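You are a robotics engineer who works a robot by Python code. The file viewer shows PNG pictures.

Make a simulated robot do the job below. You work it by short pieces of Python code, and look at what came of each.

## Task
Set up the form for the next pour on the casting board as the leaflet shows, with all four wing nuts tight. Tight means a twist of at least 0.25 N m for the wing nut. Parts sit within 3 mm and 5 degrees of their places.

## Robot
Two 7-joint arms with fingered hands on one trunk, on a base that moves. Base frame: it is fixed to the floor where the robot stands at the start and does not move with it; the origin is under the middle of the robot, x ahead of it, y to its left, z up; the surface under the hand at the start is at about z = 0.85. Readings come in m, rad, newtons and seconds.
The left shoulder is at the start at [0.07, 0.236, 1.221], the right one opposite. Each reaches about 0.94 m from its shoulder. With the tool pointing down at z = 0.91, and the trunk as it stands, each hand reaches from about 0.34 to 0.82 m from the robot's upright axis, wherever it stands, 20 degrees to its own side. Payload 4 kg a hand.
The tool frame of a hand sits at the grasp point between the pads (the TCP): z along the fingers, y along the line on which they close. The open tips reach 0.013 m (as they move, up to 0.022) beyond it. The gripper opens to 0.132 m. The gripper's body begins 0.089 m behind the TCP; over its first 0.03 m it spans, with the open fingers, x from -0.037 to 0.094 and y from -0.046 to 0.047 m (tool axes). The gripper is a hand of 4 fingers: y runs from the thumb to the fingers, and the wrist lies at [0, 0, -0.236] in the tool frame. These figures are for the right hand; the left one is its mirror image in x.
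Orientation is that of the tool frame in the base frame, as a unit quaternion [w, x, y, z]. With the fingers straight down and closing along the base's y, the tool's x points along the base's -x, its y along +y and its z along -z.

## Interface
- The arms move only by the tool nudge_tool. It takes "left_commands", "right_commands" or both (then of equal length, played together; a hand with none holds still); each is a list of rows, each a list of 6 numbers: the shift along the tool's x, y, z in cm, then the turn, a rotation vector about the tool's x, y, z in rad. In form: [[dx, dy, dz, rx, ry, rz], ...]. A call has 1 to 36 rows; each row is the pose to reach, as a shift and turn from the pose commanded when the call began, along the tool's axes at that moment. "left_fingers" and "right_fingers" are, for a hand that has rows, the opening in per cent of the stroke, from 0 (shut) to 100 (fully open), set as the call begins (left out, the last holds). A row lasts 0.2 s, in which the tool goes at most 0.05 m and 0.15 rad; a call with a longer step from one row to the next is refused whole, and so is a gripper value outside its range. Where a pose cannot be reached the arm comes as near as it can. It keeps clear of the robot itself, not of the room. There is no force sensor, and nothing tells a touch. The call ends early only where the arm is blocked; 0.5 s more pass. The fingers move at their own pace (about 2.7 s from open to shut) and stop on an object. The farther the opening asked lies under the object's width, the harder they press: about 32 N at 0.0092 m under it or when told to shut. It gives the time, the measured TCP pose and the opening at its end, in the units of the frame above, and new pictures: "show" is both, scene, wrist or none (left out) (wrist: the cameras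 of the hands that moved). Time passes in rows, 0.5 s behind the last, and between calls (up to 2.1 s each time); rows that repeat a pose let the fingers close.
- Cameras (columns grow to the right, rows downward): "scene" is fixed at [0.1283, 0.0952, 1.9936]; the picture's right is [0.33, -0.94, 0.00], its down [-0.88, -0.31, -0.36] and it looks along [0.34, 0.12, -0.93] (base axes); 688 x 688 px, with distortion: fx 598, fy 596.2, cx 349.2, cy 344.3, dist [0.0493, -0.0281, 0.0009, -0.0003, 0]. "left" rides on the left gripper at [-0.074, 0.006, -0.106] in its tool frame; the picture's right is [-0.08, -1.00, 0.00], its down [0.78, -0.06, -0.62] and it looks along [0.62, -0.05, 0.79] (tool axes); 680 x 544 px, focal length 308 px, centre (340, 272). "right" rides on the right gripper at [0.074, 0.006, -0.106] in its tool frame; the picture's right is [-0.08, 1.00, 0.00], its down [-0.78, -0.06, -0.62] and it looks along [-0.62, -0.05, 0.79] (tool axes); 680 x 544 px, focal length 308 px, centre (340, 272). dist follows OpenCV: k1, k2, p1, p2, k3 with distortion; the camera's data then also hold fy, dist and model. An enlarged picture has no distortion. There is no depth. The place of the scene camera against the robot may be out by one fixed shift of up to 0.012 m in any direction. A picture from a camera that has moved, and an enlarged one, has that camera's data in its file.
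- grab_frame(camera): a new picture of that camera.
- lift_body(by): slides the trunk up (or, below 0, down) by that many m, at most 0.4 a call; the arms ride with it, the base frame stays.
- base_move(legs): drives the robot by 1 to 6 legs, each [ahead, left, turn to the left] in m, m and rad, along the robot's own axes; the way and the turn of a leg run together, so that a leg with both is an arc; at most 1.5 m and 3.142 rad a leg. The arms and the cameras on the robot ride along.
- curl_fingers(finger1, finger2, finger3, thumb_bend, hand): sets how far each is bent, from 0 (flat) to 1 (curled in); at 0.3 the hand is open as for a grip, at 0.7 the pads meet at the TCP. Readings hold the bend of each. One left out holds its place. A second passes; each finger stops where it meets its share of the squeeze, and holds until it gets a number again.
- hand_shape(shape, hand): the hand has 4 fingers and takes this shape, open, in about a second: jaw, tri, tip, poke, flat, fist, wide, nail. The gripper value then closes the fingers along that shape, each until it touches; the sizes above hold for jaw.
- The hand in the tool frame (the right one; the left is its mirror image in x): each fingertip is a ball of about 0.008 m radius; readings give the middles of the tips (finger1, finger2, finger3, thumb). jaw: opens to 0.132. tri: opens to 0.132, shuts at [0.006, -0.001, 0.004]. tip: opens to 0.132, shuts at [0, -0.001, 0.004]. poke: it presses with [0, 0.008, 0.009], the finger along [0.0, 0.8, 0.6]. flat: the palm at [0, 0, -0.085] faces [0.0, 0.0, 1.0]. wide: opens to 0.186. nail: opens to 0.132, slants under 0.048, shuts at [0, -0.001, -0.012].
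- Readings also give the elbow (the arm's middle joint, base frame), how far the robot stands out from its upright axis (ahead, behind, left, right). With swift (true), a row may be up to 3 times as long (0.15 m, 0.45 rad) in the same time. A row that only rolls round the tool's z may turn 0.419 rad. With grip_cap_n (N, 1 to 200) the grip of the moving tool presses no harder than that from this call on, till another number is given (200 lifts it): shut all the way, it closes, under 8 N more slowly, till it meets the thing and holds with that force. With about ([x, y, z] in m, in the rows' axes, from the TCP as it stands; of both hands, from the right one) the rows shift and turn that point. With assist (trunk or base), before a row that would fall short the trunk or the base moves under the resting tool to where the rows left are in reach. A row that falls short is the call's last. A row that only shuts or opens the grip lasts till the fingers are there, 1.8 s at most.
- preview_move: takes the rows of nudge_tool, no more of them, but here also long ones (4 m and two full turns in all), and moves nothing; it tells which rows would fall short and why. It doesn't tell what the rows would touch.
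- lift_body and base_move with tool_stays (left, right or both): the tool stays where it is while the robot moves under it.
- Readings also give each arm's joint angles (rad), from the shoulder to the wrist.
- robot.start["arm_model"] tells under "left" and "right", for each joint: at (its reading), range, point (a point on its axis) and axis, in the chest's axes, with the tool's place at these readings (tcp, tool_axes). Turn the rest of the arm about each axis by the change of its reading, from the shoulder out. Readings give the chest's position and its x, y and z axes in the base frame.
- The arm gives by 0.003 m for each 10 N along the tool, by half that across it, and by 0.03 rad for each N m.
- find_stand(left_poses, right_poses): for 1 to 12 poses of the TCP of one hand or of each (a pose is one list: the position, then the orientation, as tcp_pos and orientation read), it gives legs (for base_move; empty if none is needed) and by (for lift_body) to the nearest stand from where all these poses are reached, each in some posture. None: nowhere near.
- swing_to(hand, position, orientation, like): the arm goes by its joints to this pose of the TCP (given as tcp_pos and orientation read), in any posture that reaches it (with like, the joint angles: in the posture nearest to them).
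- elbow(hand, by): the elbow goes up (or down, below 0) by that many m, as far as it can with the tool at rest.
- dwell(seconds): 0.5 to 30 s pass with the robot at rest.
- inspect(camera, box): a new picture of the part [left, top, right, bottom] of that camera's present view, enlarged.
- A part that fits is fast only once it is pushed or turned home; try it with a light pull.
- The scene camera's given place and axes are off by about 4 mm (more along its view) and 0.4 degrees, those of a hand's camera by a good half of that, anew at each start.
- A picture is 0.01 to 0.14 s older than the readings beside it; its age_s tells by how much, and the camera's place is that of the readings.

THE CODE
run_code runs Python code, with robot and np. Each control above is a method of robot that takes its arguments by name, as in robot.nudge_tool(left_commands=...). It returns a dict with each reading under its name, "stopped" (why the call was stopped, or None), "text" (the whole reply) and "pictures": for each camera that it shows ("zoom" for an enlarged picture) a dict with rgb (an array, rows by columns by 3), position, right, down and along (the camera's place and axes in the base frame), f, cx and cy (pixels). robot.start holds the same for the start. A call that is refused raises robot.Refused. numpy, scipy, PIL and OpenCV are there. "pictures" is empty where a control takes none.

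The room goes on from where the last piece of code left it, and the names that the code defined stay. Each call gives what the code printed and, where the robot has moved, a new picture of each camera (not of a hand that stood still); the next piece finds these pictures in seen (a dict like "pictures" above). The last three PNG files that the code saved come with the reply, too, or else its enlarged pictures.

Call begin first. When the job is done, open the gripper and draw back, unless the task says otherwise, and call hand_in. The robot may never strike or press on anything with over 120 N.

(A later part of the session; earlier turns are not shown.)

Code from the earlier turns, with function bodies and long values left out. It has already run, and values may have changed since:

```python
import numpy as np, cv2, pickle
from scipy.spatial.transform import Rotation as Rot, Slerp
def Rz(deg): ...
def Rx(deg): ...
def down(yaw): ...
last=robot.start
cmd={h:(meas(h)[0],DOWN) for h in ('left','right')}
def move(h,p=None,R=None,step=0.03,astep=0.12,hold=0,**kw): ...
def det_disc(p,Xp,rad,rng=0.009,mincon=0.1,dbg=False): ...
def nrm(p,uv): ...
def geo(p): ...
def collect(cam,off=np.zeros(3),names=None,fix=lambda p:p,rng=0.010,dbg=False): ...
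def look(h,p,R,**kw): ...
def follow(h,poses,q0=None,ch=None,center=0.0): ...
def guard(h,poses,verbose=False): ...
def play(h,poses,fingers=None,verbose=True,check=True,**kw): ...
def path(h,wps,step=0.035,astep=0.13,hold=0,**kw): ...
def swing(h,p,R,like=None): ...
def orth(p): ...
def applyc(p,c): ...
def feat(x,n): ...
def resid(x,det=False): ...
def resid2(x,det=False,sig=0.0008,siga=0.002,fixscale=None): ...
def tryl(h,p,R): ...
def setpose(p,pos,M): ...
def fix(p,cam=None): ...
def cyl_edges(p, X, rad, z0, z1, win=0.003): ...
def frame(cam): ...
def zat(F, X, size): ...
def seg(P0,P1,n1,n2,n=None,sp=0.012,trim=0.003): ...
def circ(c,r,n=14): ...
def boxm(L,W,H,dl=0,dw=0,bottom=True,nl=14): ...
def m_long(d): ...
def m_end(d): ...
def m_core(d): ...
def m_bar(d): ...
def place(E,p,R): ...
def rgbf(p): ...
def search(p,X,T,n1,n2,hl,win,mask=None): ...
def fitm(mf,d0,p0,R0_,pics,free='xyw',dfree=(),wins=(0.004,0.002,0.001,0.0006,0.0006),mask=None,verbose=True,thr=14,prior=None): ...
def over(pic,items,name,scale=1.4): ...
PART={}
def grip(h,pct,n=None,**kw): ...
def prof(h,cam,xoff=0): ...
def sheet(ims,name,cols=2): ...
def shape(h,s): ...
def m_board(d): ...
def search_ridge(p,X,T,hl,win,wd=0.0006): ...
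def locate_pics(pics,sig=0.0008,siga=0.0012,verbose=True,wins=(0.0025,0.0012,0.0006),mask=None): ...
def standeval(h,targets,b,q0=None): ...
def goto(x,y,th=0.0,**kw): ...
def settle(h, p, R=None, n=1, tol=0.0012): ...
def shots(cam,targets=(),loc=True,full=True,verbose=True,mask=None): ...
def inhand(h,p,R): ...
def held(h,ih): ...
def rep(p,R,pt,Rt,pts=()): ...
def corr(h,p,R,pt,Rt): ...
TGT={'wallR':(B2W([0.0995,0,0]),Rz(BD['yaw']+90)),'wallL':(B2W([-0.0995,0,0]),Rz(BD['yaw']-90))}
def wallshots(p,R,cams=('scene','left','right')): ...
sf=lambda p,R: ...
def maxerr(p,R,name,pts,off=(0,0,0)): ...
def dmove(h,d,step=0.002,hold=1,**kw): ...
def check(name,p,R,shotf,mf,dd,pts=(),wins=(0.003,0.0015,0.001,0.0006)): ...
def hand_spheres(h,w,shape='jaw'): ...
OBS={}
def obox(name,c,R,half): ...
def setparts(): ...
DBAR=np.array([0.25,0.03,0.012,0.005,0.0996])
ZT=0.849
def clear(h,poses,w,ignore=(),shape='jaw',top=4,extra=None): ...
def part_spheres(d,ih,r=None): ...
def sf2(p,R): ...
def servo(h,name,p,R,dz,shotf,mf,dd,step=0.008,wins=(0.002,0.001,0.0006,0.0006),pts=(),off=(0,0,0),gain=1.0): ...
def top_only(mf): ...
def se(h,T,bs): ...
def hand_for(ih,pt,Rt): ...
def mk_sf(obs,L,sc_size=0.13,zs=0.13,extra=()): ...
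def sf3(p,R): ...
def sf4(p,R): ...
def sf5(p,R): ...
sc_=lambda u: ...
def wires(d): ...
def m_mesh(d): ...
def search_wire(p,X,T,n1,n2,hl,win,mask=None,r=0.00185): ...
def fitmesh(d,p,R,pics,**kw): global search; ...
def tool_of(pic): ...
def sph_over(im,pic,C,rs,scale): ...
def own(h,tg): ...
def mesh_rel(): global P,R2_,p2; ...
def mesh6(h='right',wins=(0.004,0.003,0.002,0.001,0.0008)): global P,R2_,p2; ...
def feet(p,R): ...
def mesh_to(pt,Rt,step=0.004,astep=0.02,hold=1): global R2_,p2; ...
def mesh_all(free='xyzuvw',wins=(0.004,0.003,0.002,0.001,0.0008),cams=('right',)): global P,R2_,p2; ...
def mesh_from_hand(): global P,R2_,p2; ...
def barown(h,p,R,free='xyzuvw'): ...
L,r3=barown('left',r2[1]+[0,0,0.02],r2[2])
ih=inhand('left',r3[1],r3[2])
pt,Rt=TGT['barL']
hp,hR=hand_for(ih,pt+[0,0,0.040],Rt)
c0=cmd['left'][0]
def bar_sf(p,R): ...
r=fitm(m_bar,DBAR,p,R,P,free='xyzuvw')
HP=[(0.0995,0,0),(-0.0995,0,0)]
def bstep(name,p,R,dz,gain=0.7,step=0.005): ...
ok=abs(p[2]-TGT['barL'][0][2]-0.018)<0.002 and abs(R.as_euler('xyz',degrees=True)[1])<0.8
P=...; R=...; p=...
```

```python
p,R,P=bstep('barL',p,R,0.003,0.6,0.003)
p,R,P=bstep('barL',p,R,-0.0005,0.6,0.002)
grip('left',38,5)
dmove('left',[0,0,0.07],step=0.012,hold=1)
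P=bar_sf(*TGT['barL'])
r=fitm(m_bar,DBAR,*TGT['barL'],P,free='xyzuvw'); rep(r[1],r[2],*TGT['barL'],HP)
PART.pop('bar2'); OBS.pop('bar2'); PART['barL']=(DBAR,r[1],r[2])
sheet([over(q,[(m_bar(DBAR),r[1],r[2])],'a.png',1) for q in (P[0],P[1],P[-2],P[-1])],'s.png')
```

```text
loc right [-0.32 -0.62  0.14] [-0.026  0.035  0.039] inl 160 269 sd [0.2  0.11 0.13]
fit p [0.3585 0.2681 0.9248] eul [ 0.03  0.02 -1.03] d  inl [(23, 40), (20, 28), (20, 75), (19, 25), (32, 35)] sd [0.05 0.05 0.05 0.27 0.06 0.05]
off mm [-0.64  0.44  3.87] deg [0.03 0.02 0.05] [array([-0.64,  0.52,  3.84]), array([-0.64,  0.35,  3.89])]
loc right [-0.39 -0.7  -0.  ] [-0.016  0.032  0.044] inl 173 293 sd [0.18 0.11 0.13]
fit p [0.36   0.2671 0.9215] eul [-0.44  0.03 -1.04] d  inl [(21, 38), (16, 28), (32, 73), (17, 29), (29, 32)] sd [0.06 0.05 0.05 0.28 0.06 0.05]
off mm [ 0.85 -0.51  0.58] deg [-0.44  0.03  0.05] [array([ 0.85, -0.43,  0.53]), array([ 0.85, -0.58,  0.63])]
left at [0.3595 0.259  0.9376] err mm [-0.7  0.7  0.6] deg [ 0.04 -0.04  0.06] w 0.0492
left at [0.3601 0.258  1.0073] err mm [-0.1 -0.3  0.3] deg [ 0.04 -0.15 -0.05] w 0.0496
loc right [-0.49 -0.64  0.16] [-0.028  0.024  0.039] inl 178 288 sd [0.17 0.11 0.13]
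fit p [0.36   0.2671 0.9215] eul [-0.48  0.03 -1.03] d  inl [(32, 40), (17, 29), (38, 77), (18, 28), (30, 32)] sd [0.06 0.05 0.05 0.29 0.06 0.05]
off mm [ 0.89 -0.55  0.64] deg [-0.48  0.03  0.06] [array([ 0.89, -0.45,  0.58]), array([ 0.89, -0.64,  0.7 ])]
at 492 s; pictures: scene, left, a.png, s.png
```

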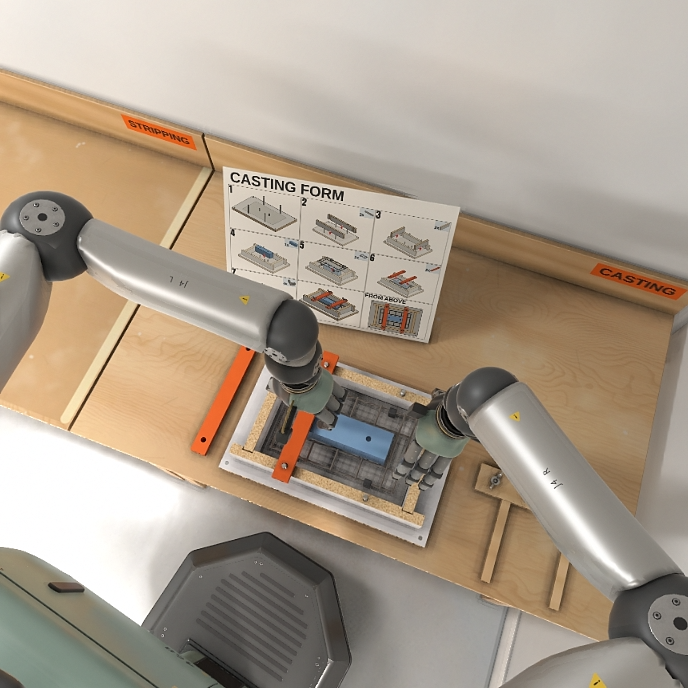

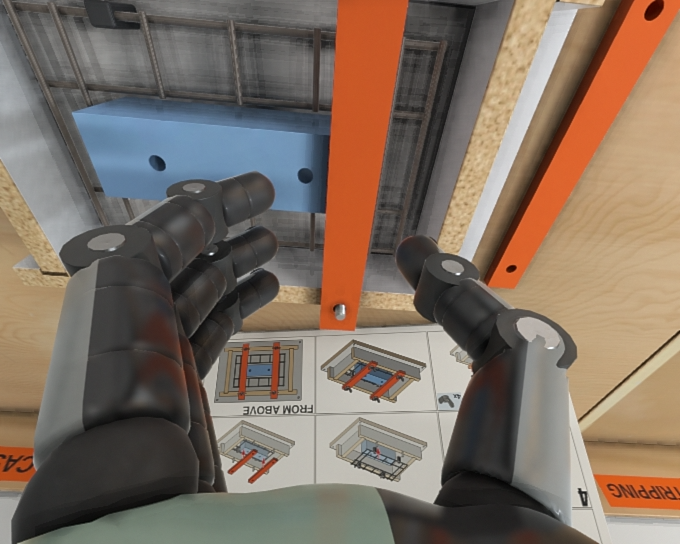

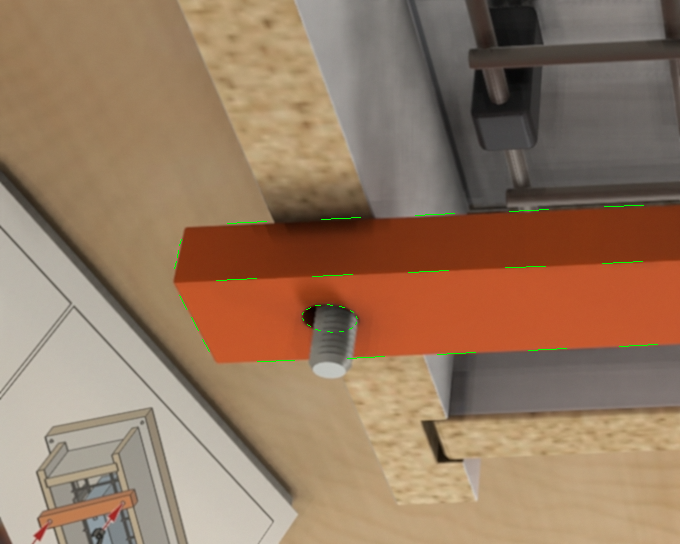

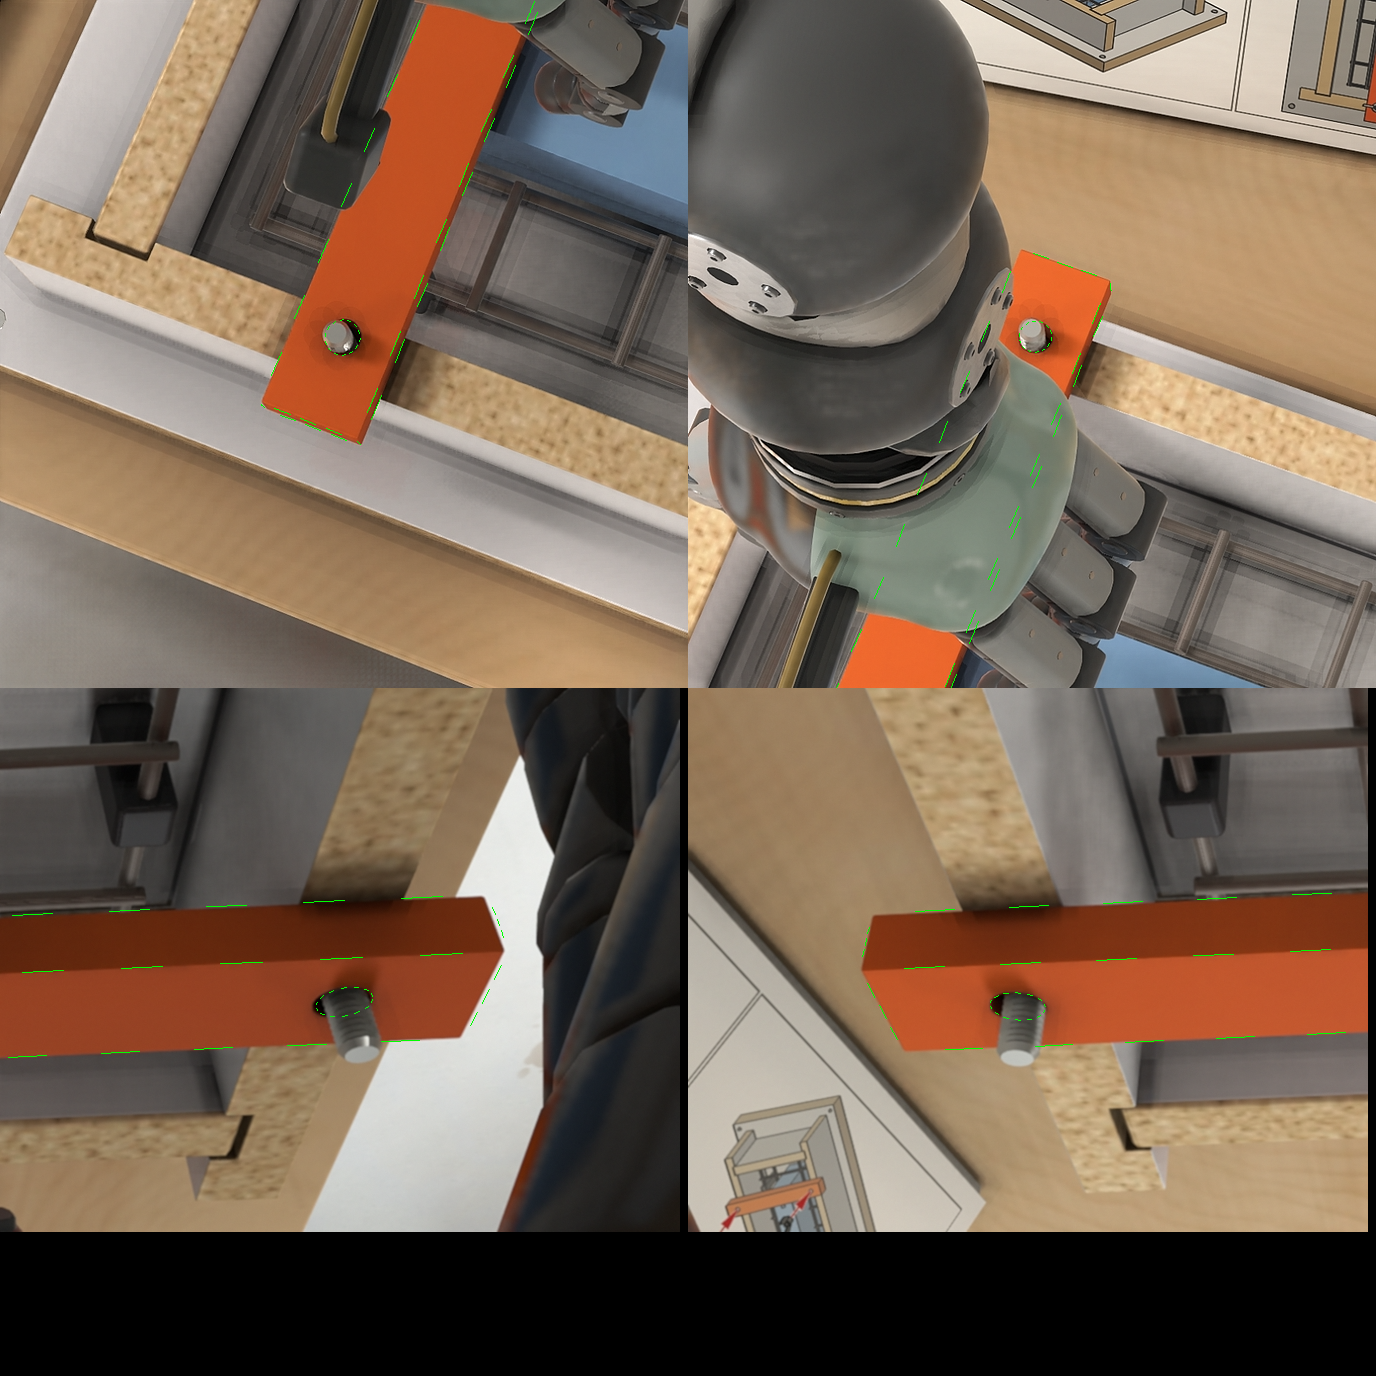

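```python
pb=np.array([0.3645,0.4404,ZT]); Rg=Rx(-1.2)*down(180-1.95)
clear('left',[(pb+[0,0.0005,0.014],Rg)],0.041,ignore=('table','bar1'))
c0=cmd['left'][0]
path('left',[(np.array([pb[0],pb[1],c0[2]]),Rg),(pb+[0,0,0.06],Rg)],step=0.025,hold=2,fingers=31)
L=shots('left',[(pb+[0,0,0.01],0.1),(pb+[0.1,0,0.01],0.08)],loc=False)
r=fitm(m_bar,DBAR,pb,Rz(-1.95),L,free='xyw')
tp,tR=tool_of(L[0]); print('in tool',tR.inv().apply(r[1]-tp), (tR.inv()*r[2]).as_euler('xyz',degrees=True))
sheet([over(q,[(m_bar(DBAR),r[1],r[2])],'a.png',1) for q in L[:2]],'s.png')
```

```text
clear [('board', np.float64(2.0), (23.0, 39.0, -10.0)), ('endN', np.float64(27.8), (23.0, 52.0, -49.0)), ('wallR', np.float64(58.0), (23.0, 52.0, -49.0)), ('wallL', np.float64(61.1), (-23.0, 52.0, -49.0))]
left at [0.3642 0.4403 0.9088] err mm [-0.3 -0.1 -0.2] deg [-0.18 -0.09 -0.11] w 0.039
fit p [0.363  0.4416 0.849 ] eul [ 0.    0.   -2.07] d  inl [(39, 39), (11, 11), (25, 25)] sd [0.07 0.05 0.07]
in tool [-0.0026 -0.0007  0.0594] [-178.7715   -0.0925    0.03  ]
at 496 s; pictures: scene, left, a.png, s.png
```

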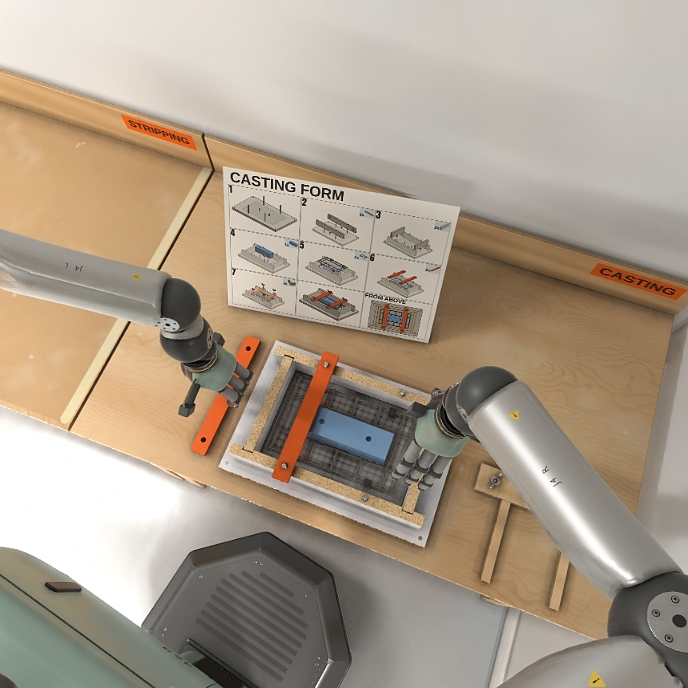

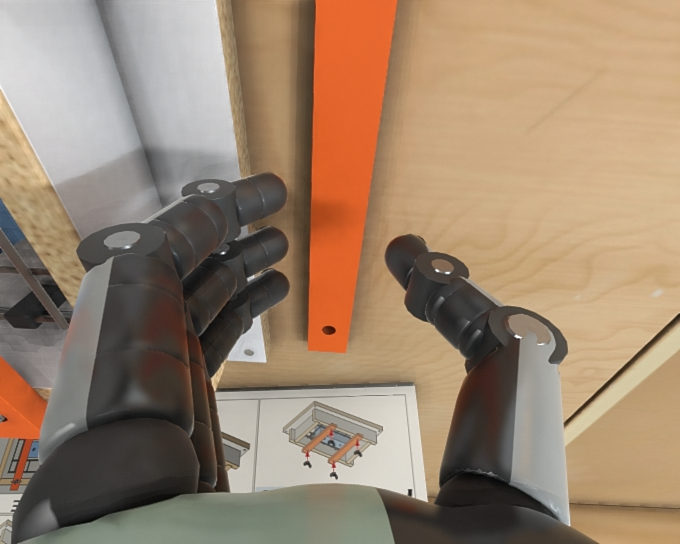

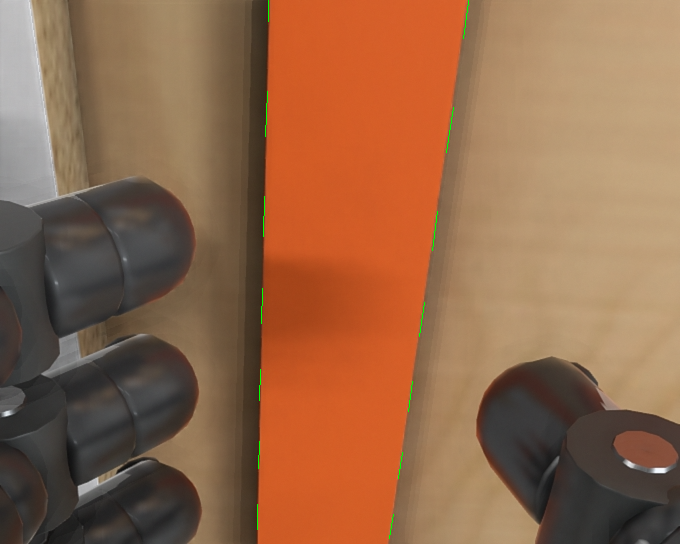

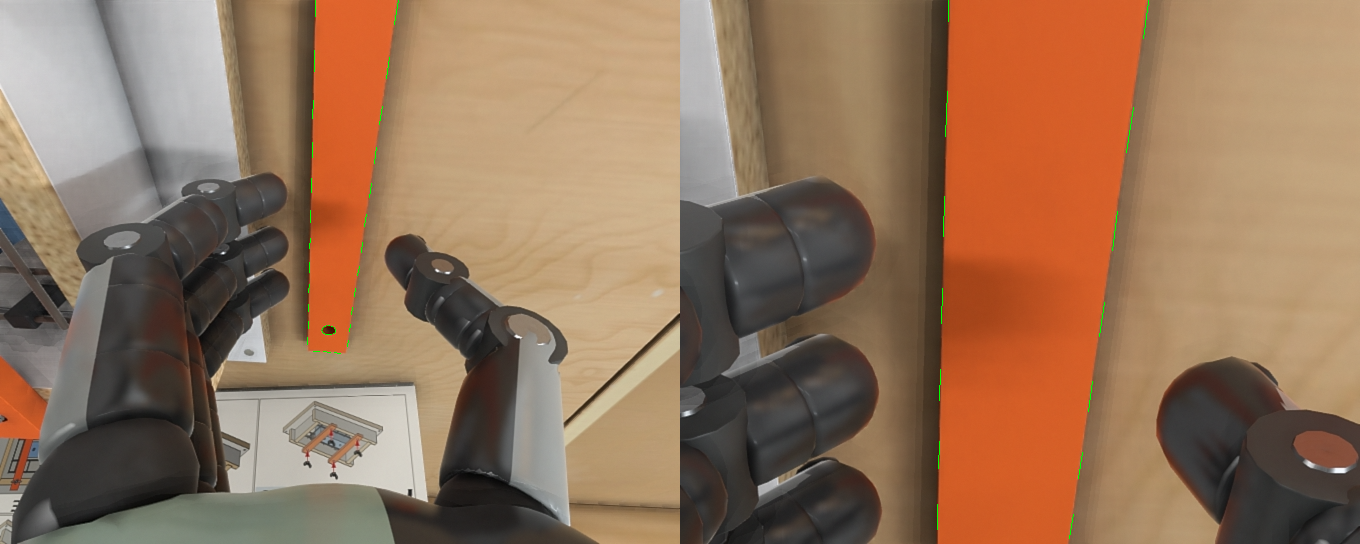

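```python
move('left',pb+[-0.001,0.001,0.030],Rg,step=0.015,hold=1)
move('left',pb+[-0.001,0.001,0.0132],Rg,step=0.004,hold=2)
print(last['left_fingertips'])
grip('left',0,6,grip_cap_n=15)
print(last['left_fingertips'],last['left_gripper_width'])
dmove('left',[0,0.002,0.015],step=0.004,hold=2)
ft=np.array(last['left_fingertips']); print(ft,last['left_gripper_width'])
yo=(ft[:3,1].mean()+ft[3,1])/2
pq=cmd['left'][0]+cmd['left'][1].apply([-0.001,yo,0.0155])
L,r3=barown('left',pq,Rz(-2))
sheet([over(q,[(m_bar(DBAR),r3[1],r3[2])],'a.png',1) for q in L[:2]],'s.png')
```

```text
left at [0.3609 0.441  0.8795] err mm [-2.6 -0.4  0.5] deg [ 0.05 -0.1   0.  ] w 0.039
left at [0.362  0.4408 0.8656] err mm [-1.5 -0.6  3.4] deg [ 0.28 -0.1  -0.11] w 0.0399
[[-0.0223, 0.028, 0.0057], [0.0, 0.0276, 0.0064], [0.0232, 0.0292, 0.0058], [-0.0003, -0.0301, 0.0022]]
left at [0.3626 0.4428 0.8636] err mm [-0.9  1.4  1.4] deg [0.51 0.01 0.  ] w 0.0281
[[-0.023, 0.0173, 0.0048], [0.0001, 0.0168, 0.0054], [0.0233, 0.0176, 0.0055], [0.0003, -0.0267, 0.0034]] 0.0281
left at [0.363  0.4437 0.8778] err mm [-0.5  0.3  0.6] deg [-0.06 -0.09  0.  ] w 0.0267
[[-0.023   0.0173  0.0048]
 [ 0.0001  0.0168  0.0054]
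 [ 0.0233  0.0176  0.0055]
 [ 0.0001 -0.0258  0.0025]] 0.0267
fit p [0.3649 0.4479 0.8604] eul [ 0.47 -0.03 -1.54] d  inl [(37, 39), (14, 14), (25, 25), (7, 7)] sd [0.39 0.11 0.21 1.07 0.22 0.05]
in tool [ 0.0004 -0.0038  0.016 ] [-178.3072   -0.0809   -0.4664]
at 502 s; pictures: scene, left, a.png, s.png
```

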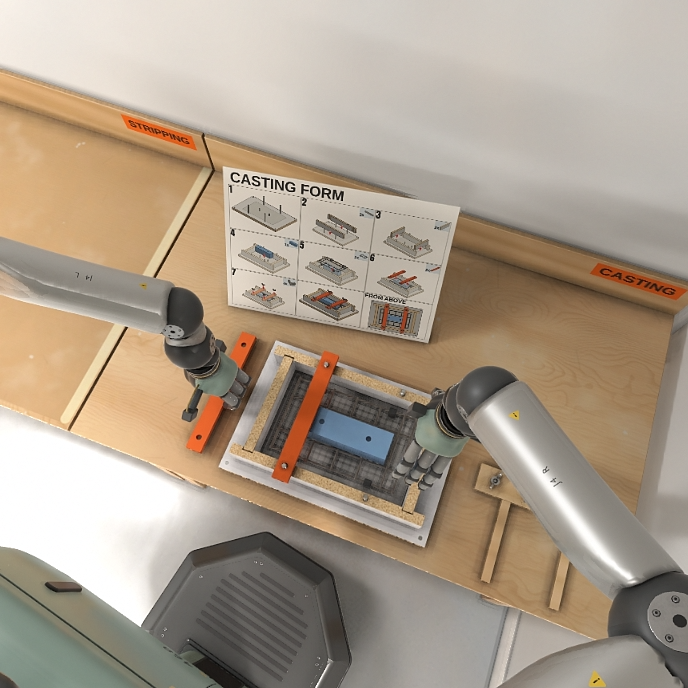

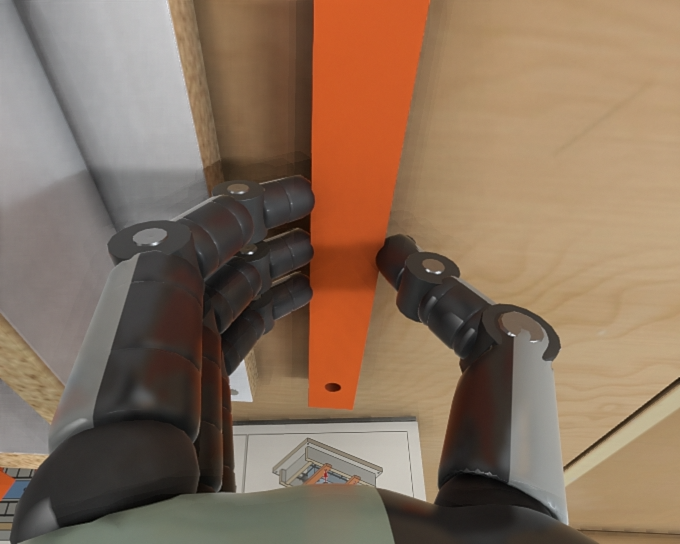

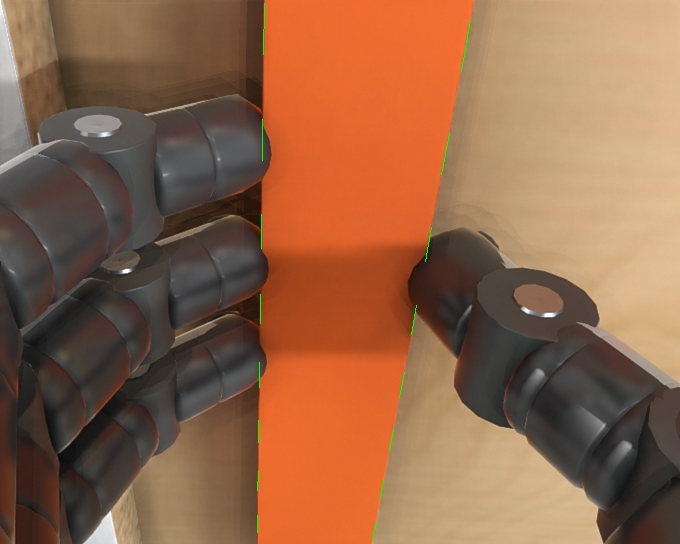

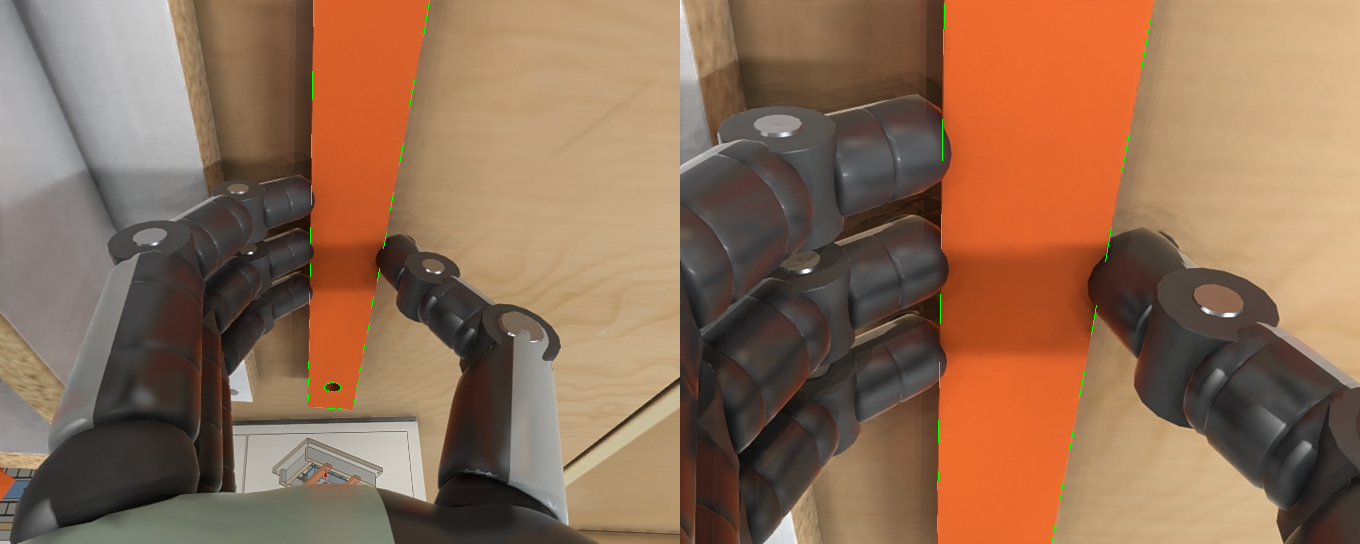

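```python
ih=inhand('left',r3[1],r3[2])
move('right',[0.37,-0.07,1.02],Rx(8)*down(90),hold=0)
print(last['right_elbow'])
pt,Rt=TGT['barR']
hp,hR=hand_for(ih,pt+[0,0,0.040],Rt)
c0=cmd['left'][0]
path('left',[(np.array([c0[0],c0[1]+0.003,hp[2]+0.005]),cmd['left'][1]),(hp+[0,0.05,0.005],hR),(hp,hR)],step=0.018,hold=2)
p,R=held('left',ih)
P=bar_sf(p,R)
r=fitm(m_bar,DBAR,p,R,P,free='xyzuvw')
rep(r[1],r[2],pt,Rt,HP)
sheet([over(q,[(m_bar(DBAR),r[1],r[2])],'a.png',1) for q in (P[0],P[1],P[-2],P[-1])],'s.png')
```

```text
right at [ 0.3714 -0.0723  1.0189] err mm [ 1.4 -2.3 -1.1] deg [ 0.19 -0.24 -0.02] w 0.1319
[0.1189, -0.2002, 1.4512]
left at [0.3548 0.1134 0.9765] err mm [-0.2  0.1 -1.3] deg [ 0.29 -0.24  0.01] w 0.0249
loc right [-0.5  -0.34  0.13] [0.018 0.016 0.018] inl 160 280 sd [0.21 0.13 0.21]
fit p [0.3547 0.1172 0.96  ] eul [-0.99  0.2  -0.63] d  inl [(24, 29), (0, 0), (36, 68), (12, 18), (32, 32)] sd [0.06 0.12 0.07 0.31 0.07 0.11]
off mm [-1.6  -0.47 39.08] deg [-0.99  0.2   0.46] [array([-1.6 ,  0.32, 38.73]), array([-1.59, -1.27, 39.43])]
at 509 s; pictures: scene, right, left, a.png, s.png
```

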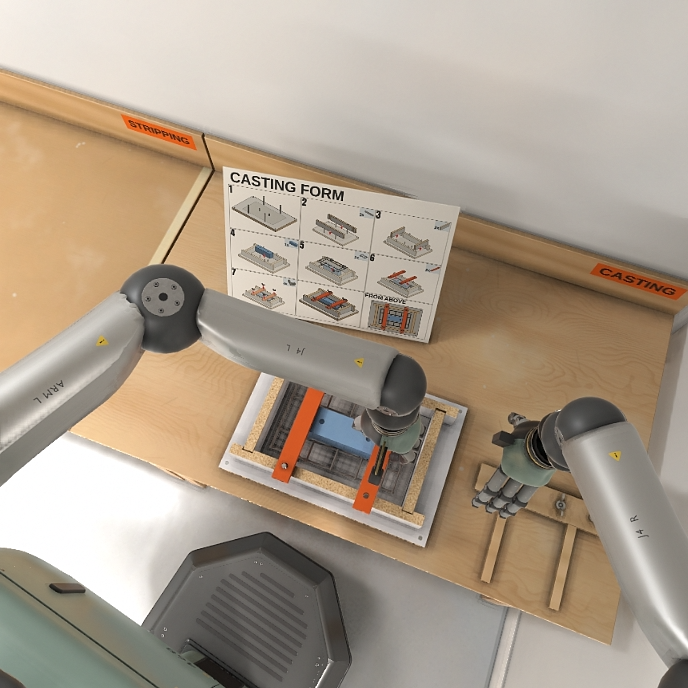

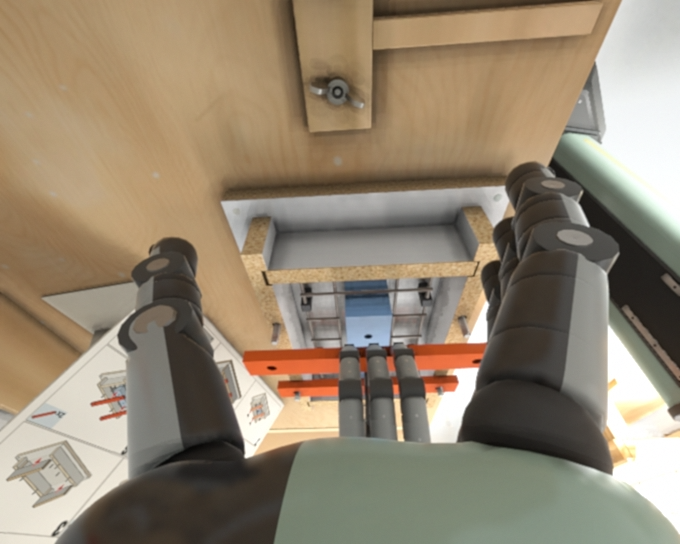

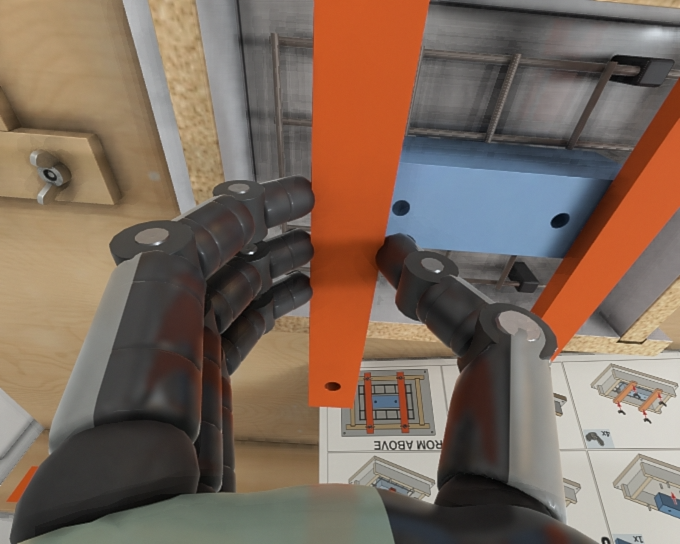

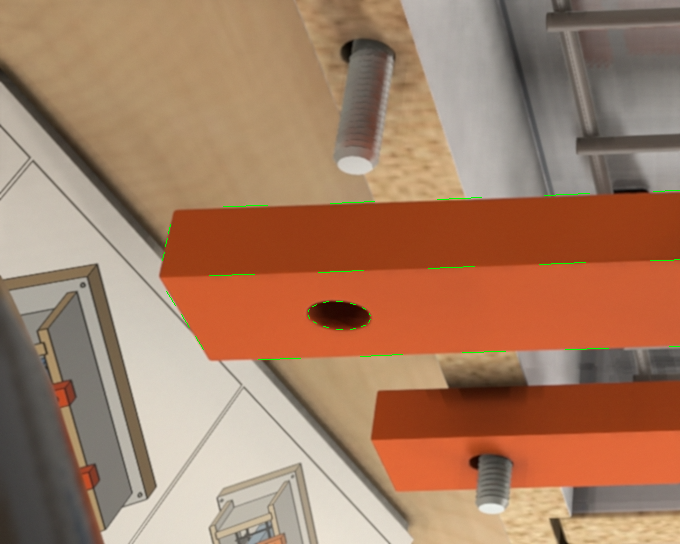

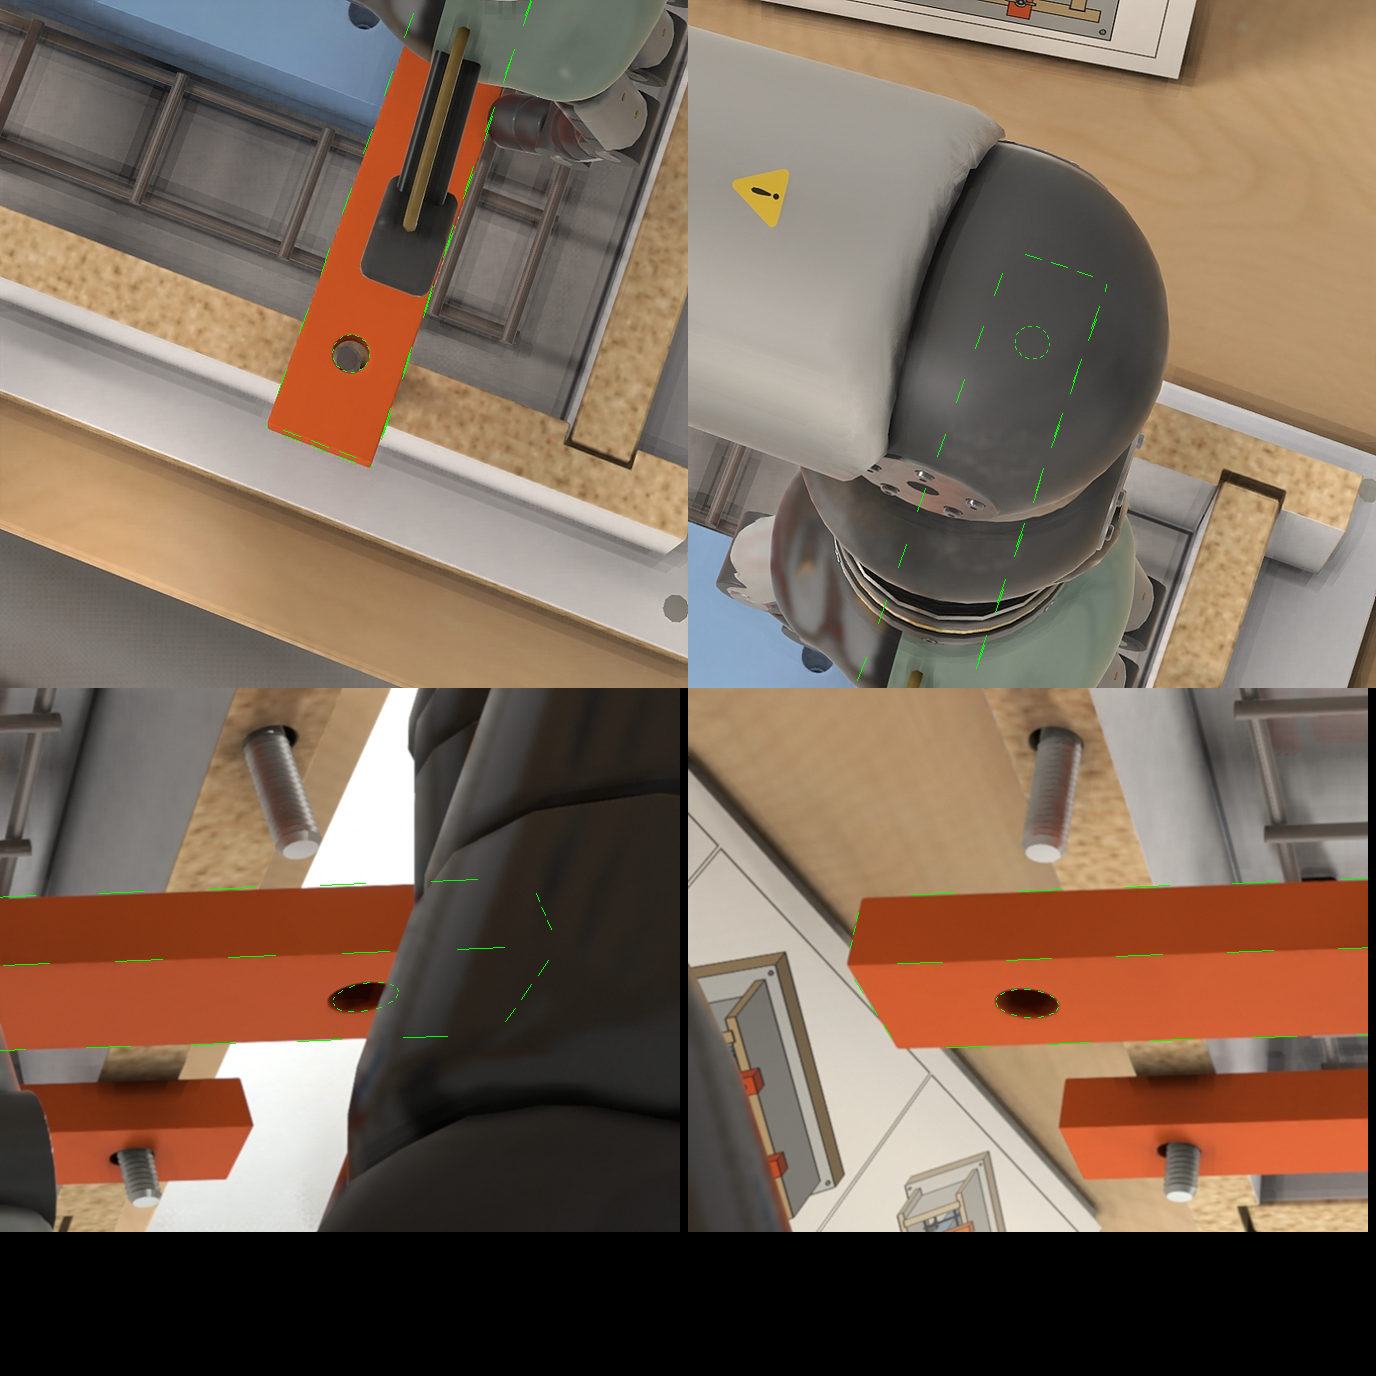

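```python
def bar_sf(p,R):
    e=[p+R.apply([s*0.0995,0,0.004]) for s in (-1,1)]
    Lq=shots('left',[(e[1],0.07)])
    S=shots('scene',[(e[0],0.11)],full=False)
    Rr=shots('right',[(e[0],0.09),(e[1],0.09)])
    return Lq+S+Rr
P=bar_sf(r[1],r[2]); r=fitm(m_bar,DBAR,r[1],r[2],P,free='xyzuvw'); rep(r[1],r[2],pt,Rt,HP)
p,R,P=bstep('barR',r[1],r[2],0.027,1.0)
p,R,P=bstep('barR',p,R,0.024,0.7)
print(last['left_gripper_width'])
sheet([over(q,[(m_bar(DBAR),p,R)],'a.png',1) for q in (P[1],P[2],P[-2],P[-1])],'s.png')
```

```text
loc left [ 0.73  1.15 -0.32] [ 0.001 -0.02   0.011] inl 74 102 sd [0.16 0.17 0.13]
loc right [-0.5  -0.31  0.15] [0.012 0.017 0.016] inl 156 279 sd [0.22 0.14 0.24]
fit p [0.3546 0.1169 0.9601] eul [-0.99  0.14 -0.83] d  inl [(30, 38), (25, 25), (28, 29), (35, 68), (12, 17), (28, 32)] sd [0.05 0.05 0.04 0.34 0.04 0.04]
off mm [-1.7  -0.77 39.19] deg [-0.99  0.14  0.25] [array([-1.7 , -0.34, 38.95]), array([-1.69, -1.2 , 39.43])]
loc left [ 0.38  0.54 -0.14] [-0.019 -0.04  -0.   ] inl 78 98 sd [0.15 0.16 0.11]
loc right [-0.47 -0.2   0.32] [-0.009  0.035  0.007] inl 150 267 sd [0.23 0.14 0.24]
fit p [0.3561 0.1181 0.9473] eul [-0.3   0.16 -1.37] d  inl [(31, 39), (25, 25), (23, 28), (28, 73), (20, 25), (28, 32)] sd [0.06 0.05 0.04 0.33 0.04 0.04]
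off mm [-0.26  0.46 26.37] deg [-0.3   0.16 -0.28] [array([-0.26, -0.04, 26.09]), array([-0.26,  0.95, 26.65])]
loc left [ 1.31  0.25 -0.38] [-0.035 -0.035  0.028] inl 81 97 sd [0.15 0.16 0.12]
loc right [-0.41 -0.27  0.35] [-0.021  0.028  0.008] inl 148 269 sd [0.22 0.14 0.23]
fit p [0.3566 0.1175 0.9451] eul [-0.29  0.17 -1.38] d  inl [(32, 39), (25, 25), (16, 28), (30, 73), (18, 25), (28, 32)] sd [0.06 0.05 0.04 0.32 0.04 0.04]
off mm [ 0.29 -0.19 24.22] deg [-0.29  0.17 -0.3 ] [array([ 0.29, -0.7 , 23.94]), array([ 0.3 ,  0.33, 24.51])]
0.0249
at 511 s; pictures: scene, left, a.png, s.png
```

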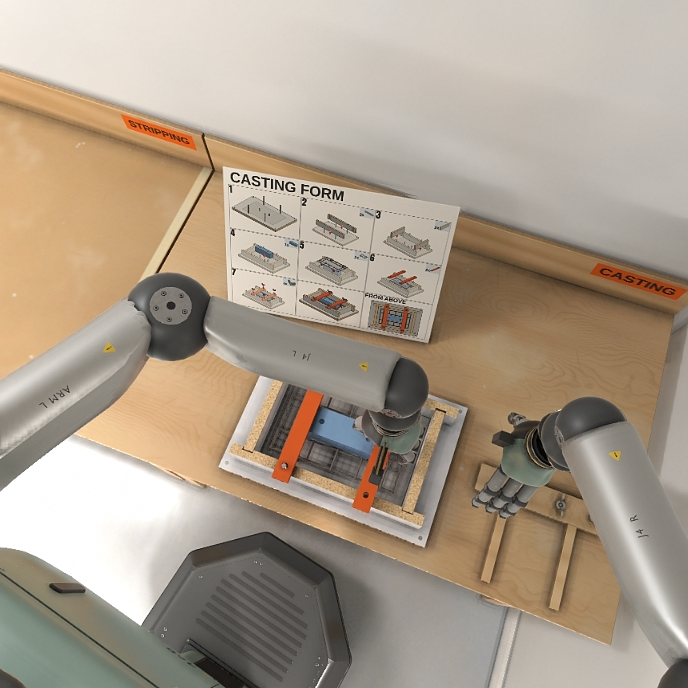

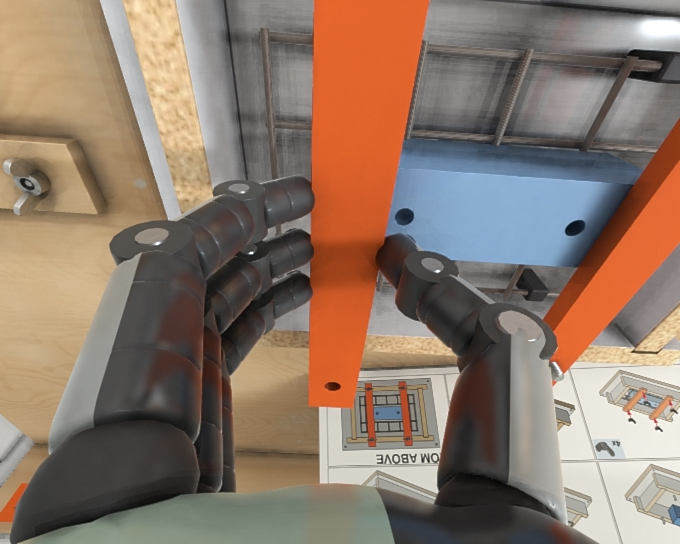

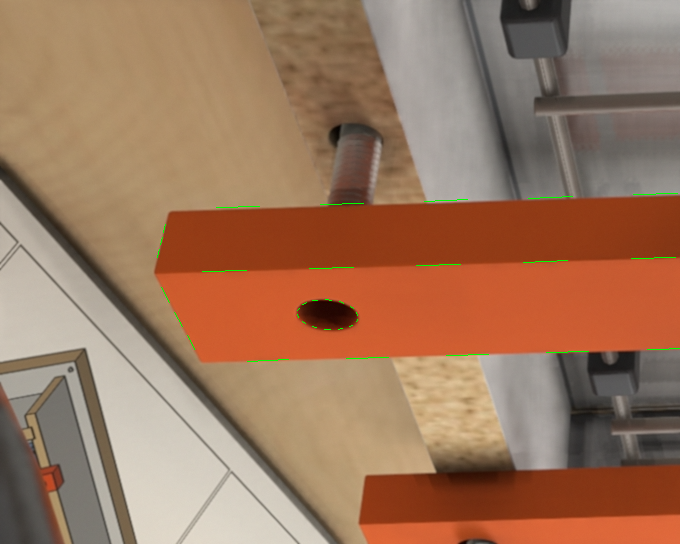

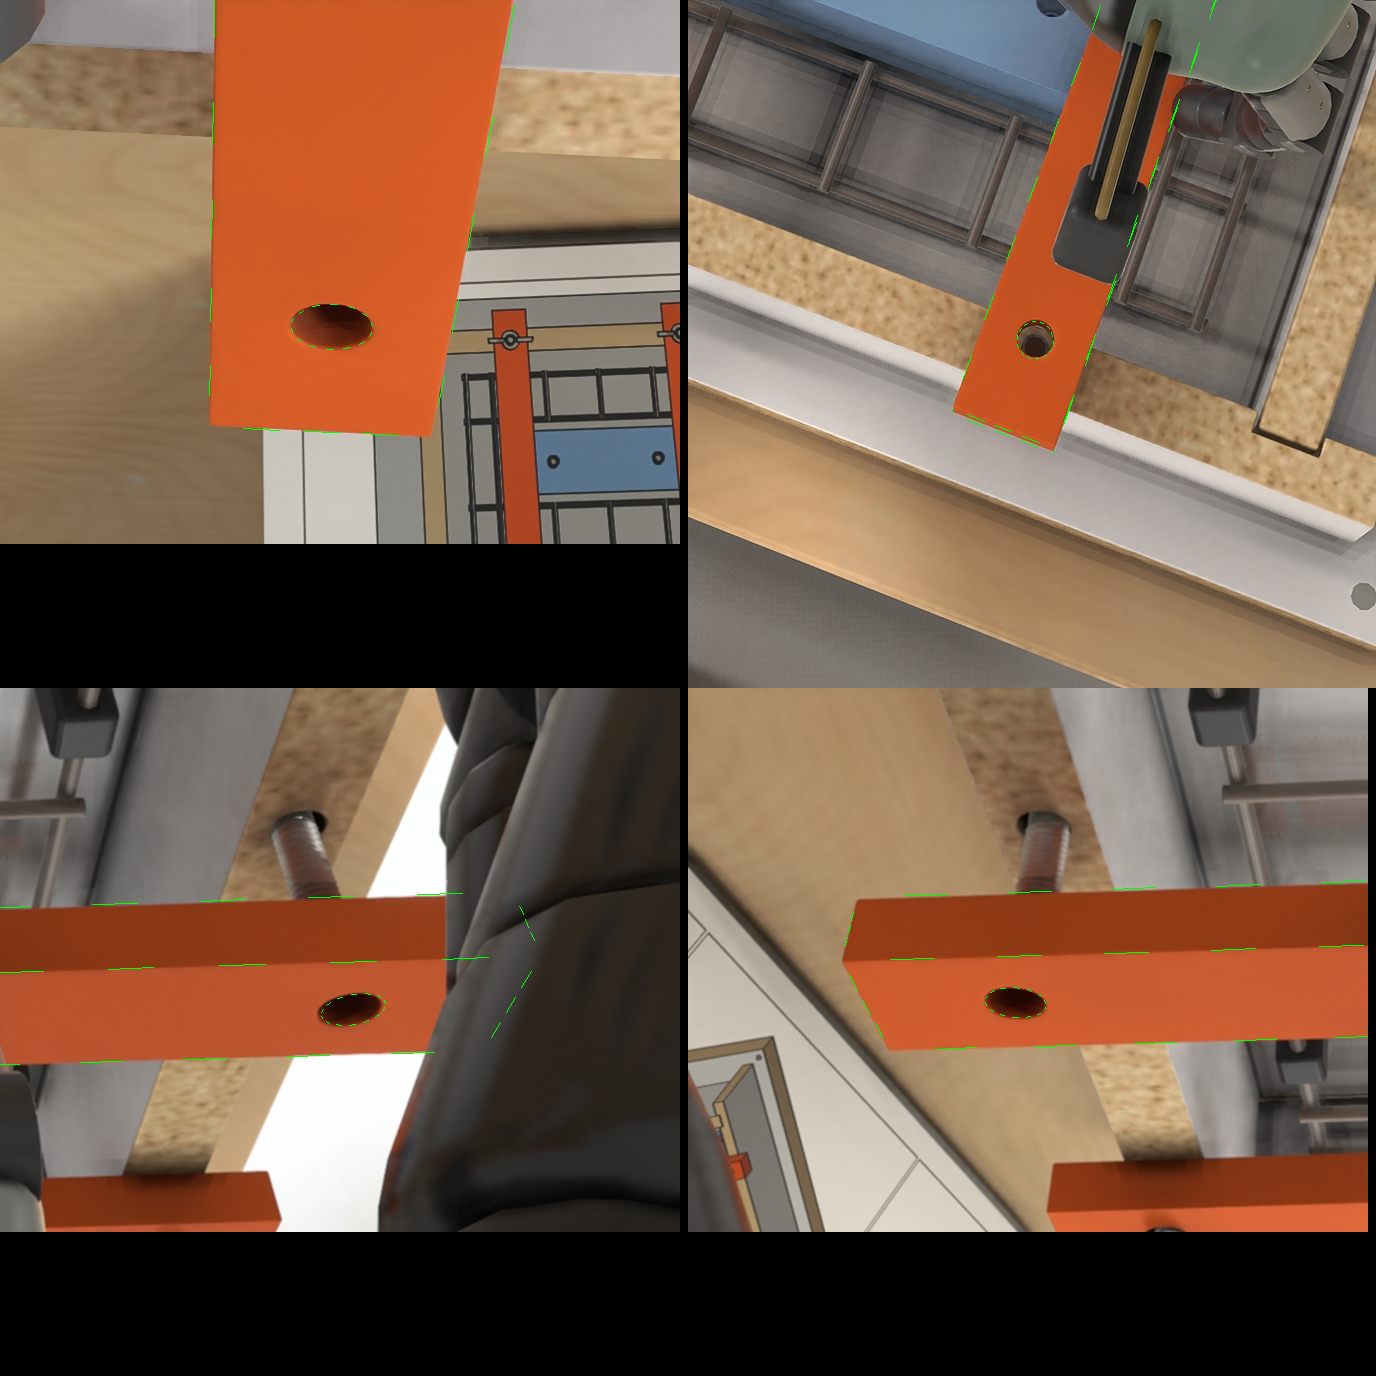

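```python
p,R,P=bstep('barR',p,R,0.018,0.5,0.002)
ok=abs(p[2]-TGT['barR'][0][2]-0.018)<0.002 and abs(R.as_euler('xyz',degrees=True)[1])<0.8
print(ok)
if ok:
    p,R,P=bstep('barR',p,R,0.009,0.5,0.003)
    p,R,P=bstep('barR',p,R,0.003,0.5,0.003)
sheet([over(q,[(m_bar(DBAR),p,R)],'a.png',1) for q in (P[1],P[2],P[-2],P[-1])],'s.png')
```

```text
loc left [-0.03 -1.17 -1.59] [-0.065  0.006 -0.019] inl 77 97 sd [0.15 0.16 0.13]
loc right [-0.46 -0.25  0.43] [-0.032  0.023  0.013] inl 156 259 sd [0.21 0.13 0.22]
fit p [0.3566 0.1172 0.9395] eul [-0.22 -0.19 -0.88] d  inl [(34, 39), (26, 26), (27, 28), (32, 76), (22, 26), (27, 32)] sd [0.06 0.05 0.04 0.37 0.04 0.04]
off mm [ 0.32 -0.41 18.63] deg [-0.22 -0.19  0.2 ] [array([ 0.31, -0.06, 18.96]), array([ 0.32, -0.75, 18.29])]
True
loc left [-0.81 -0.04  0.13] [-0.022  0.018 -0.012] inl 69 90 sd [0.15 0.16 0.12]
loc right [-0.46 -0.28  0.3 ] [-0.009  0.017  0.01 ] inl 134 245 sd [0.22 0.13 0.22]
fit p [0.3568 0.1186 0.929 ] eul [ 0.47 -0.02 -0.99] d  inl [(30, 38), (21, 23), (15, 28), (37, 72), (21, 26), (24, 32)] sd [0.06 0.06 0.05 0.37 0.05 0.04]
off mm [0.46 0.98 8.14] deg [ 0.47 -0.02  0.1 ] [array([0.46, 1.15, 8.18]), array([0.46, 0.82, 8.11])]
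loc left [-0.52  0.17  0.02] [-0.025  0.003 -0.013] inl 67 83 sd [0.15 0.17 0.12]
loc right [-0.49 -0.29  0.3 ] [-0.012  0.027  0.015] inl 130 234 sd [0.22 0.13 0.21]
fit p [0.3563 0.1175 0.9249] eul [ 0.48 -0.14 -0.9 ] d  inl [(26, 34), (22, 25), (20, 28), (36, 70), (17, 25), (26, 34)] sd [0.06 0.05 0.05 0.38 0.05 0.04]
off mm [-0.01 -0.12  4.02] deg [ 0.48 -0.14  0.18] [array([-0.02,  0.19,  4.27]), array([-0.01, -0.44,  3.78])]
at 515 s; pictures: scene, left, a.png, s.png
```

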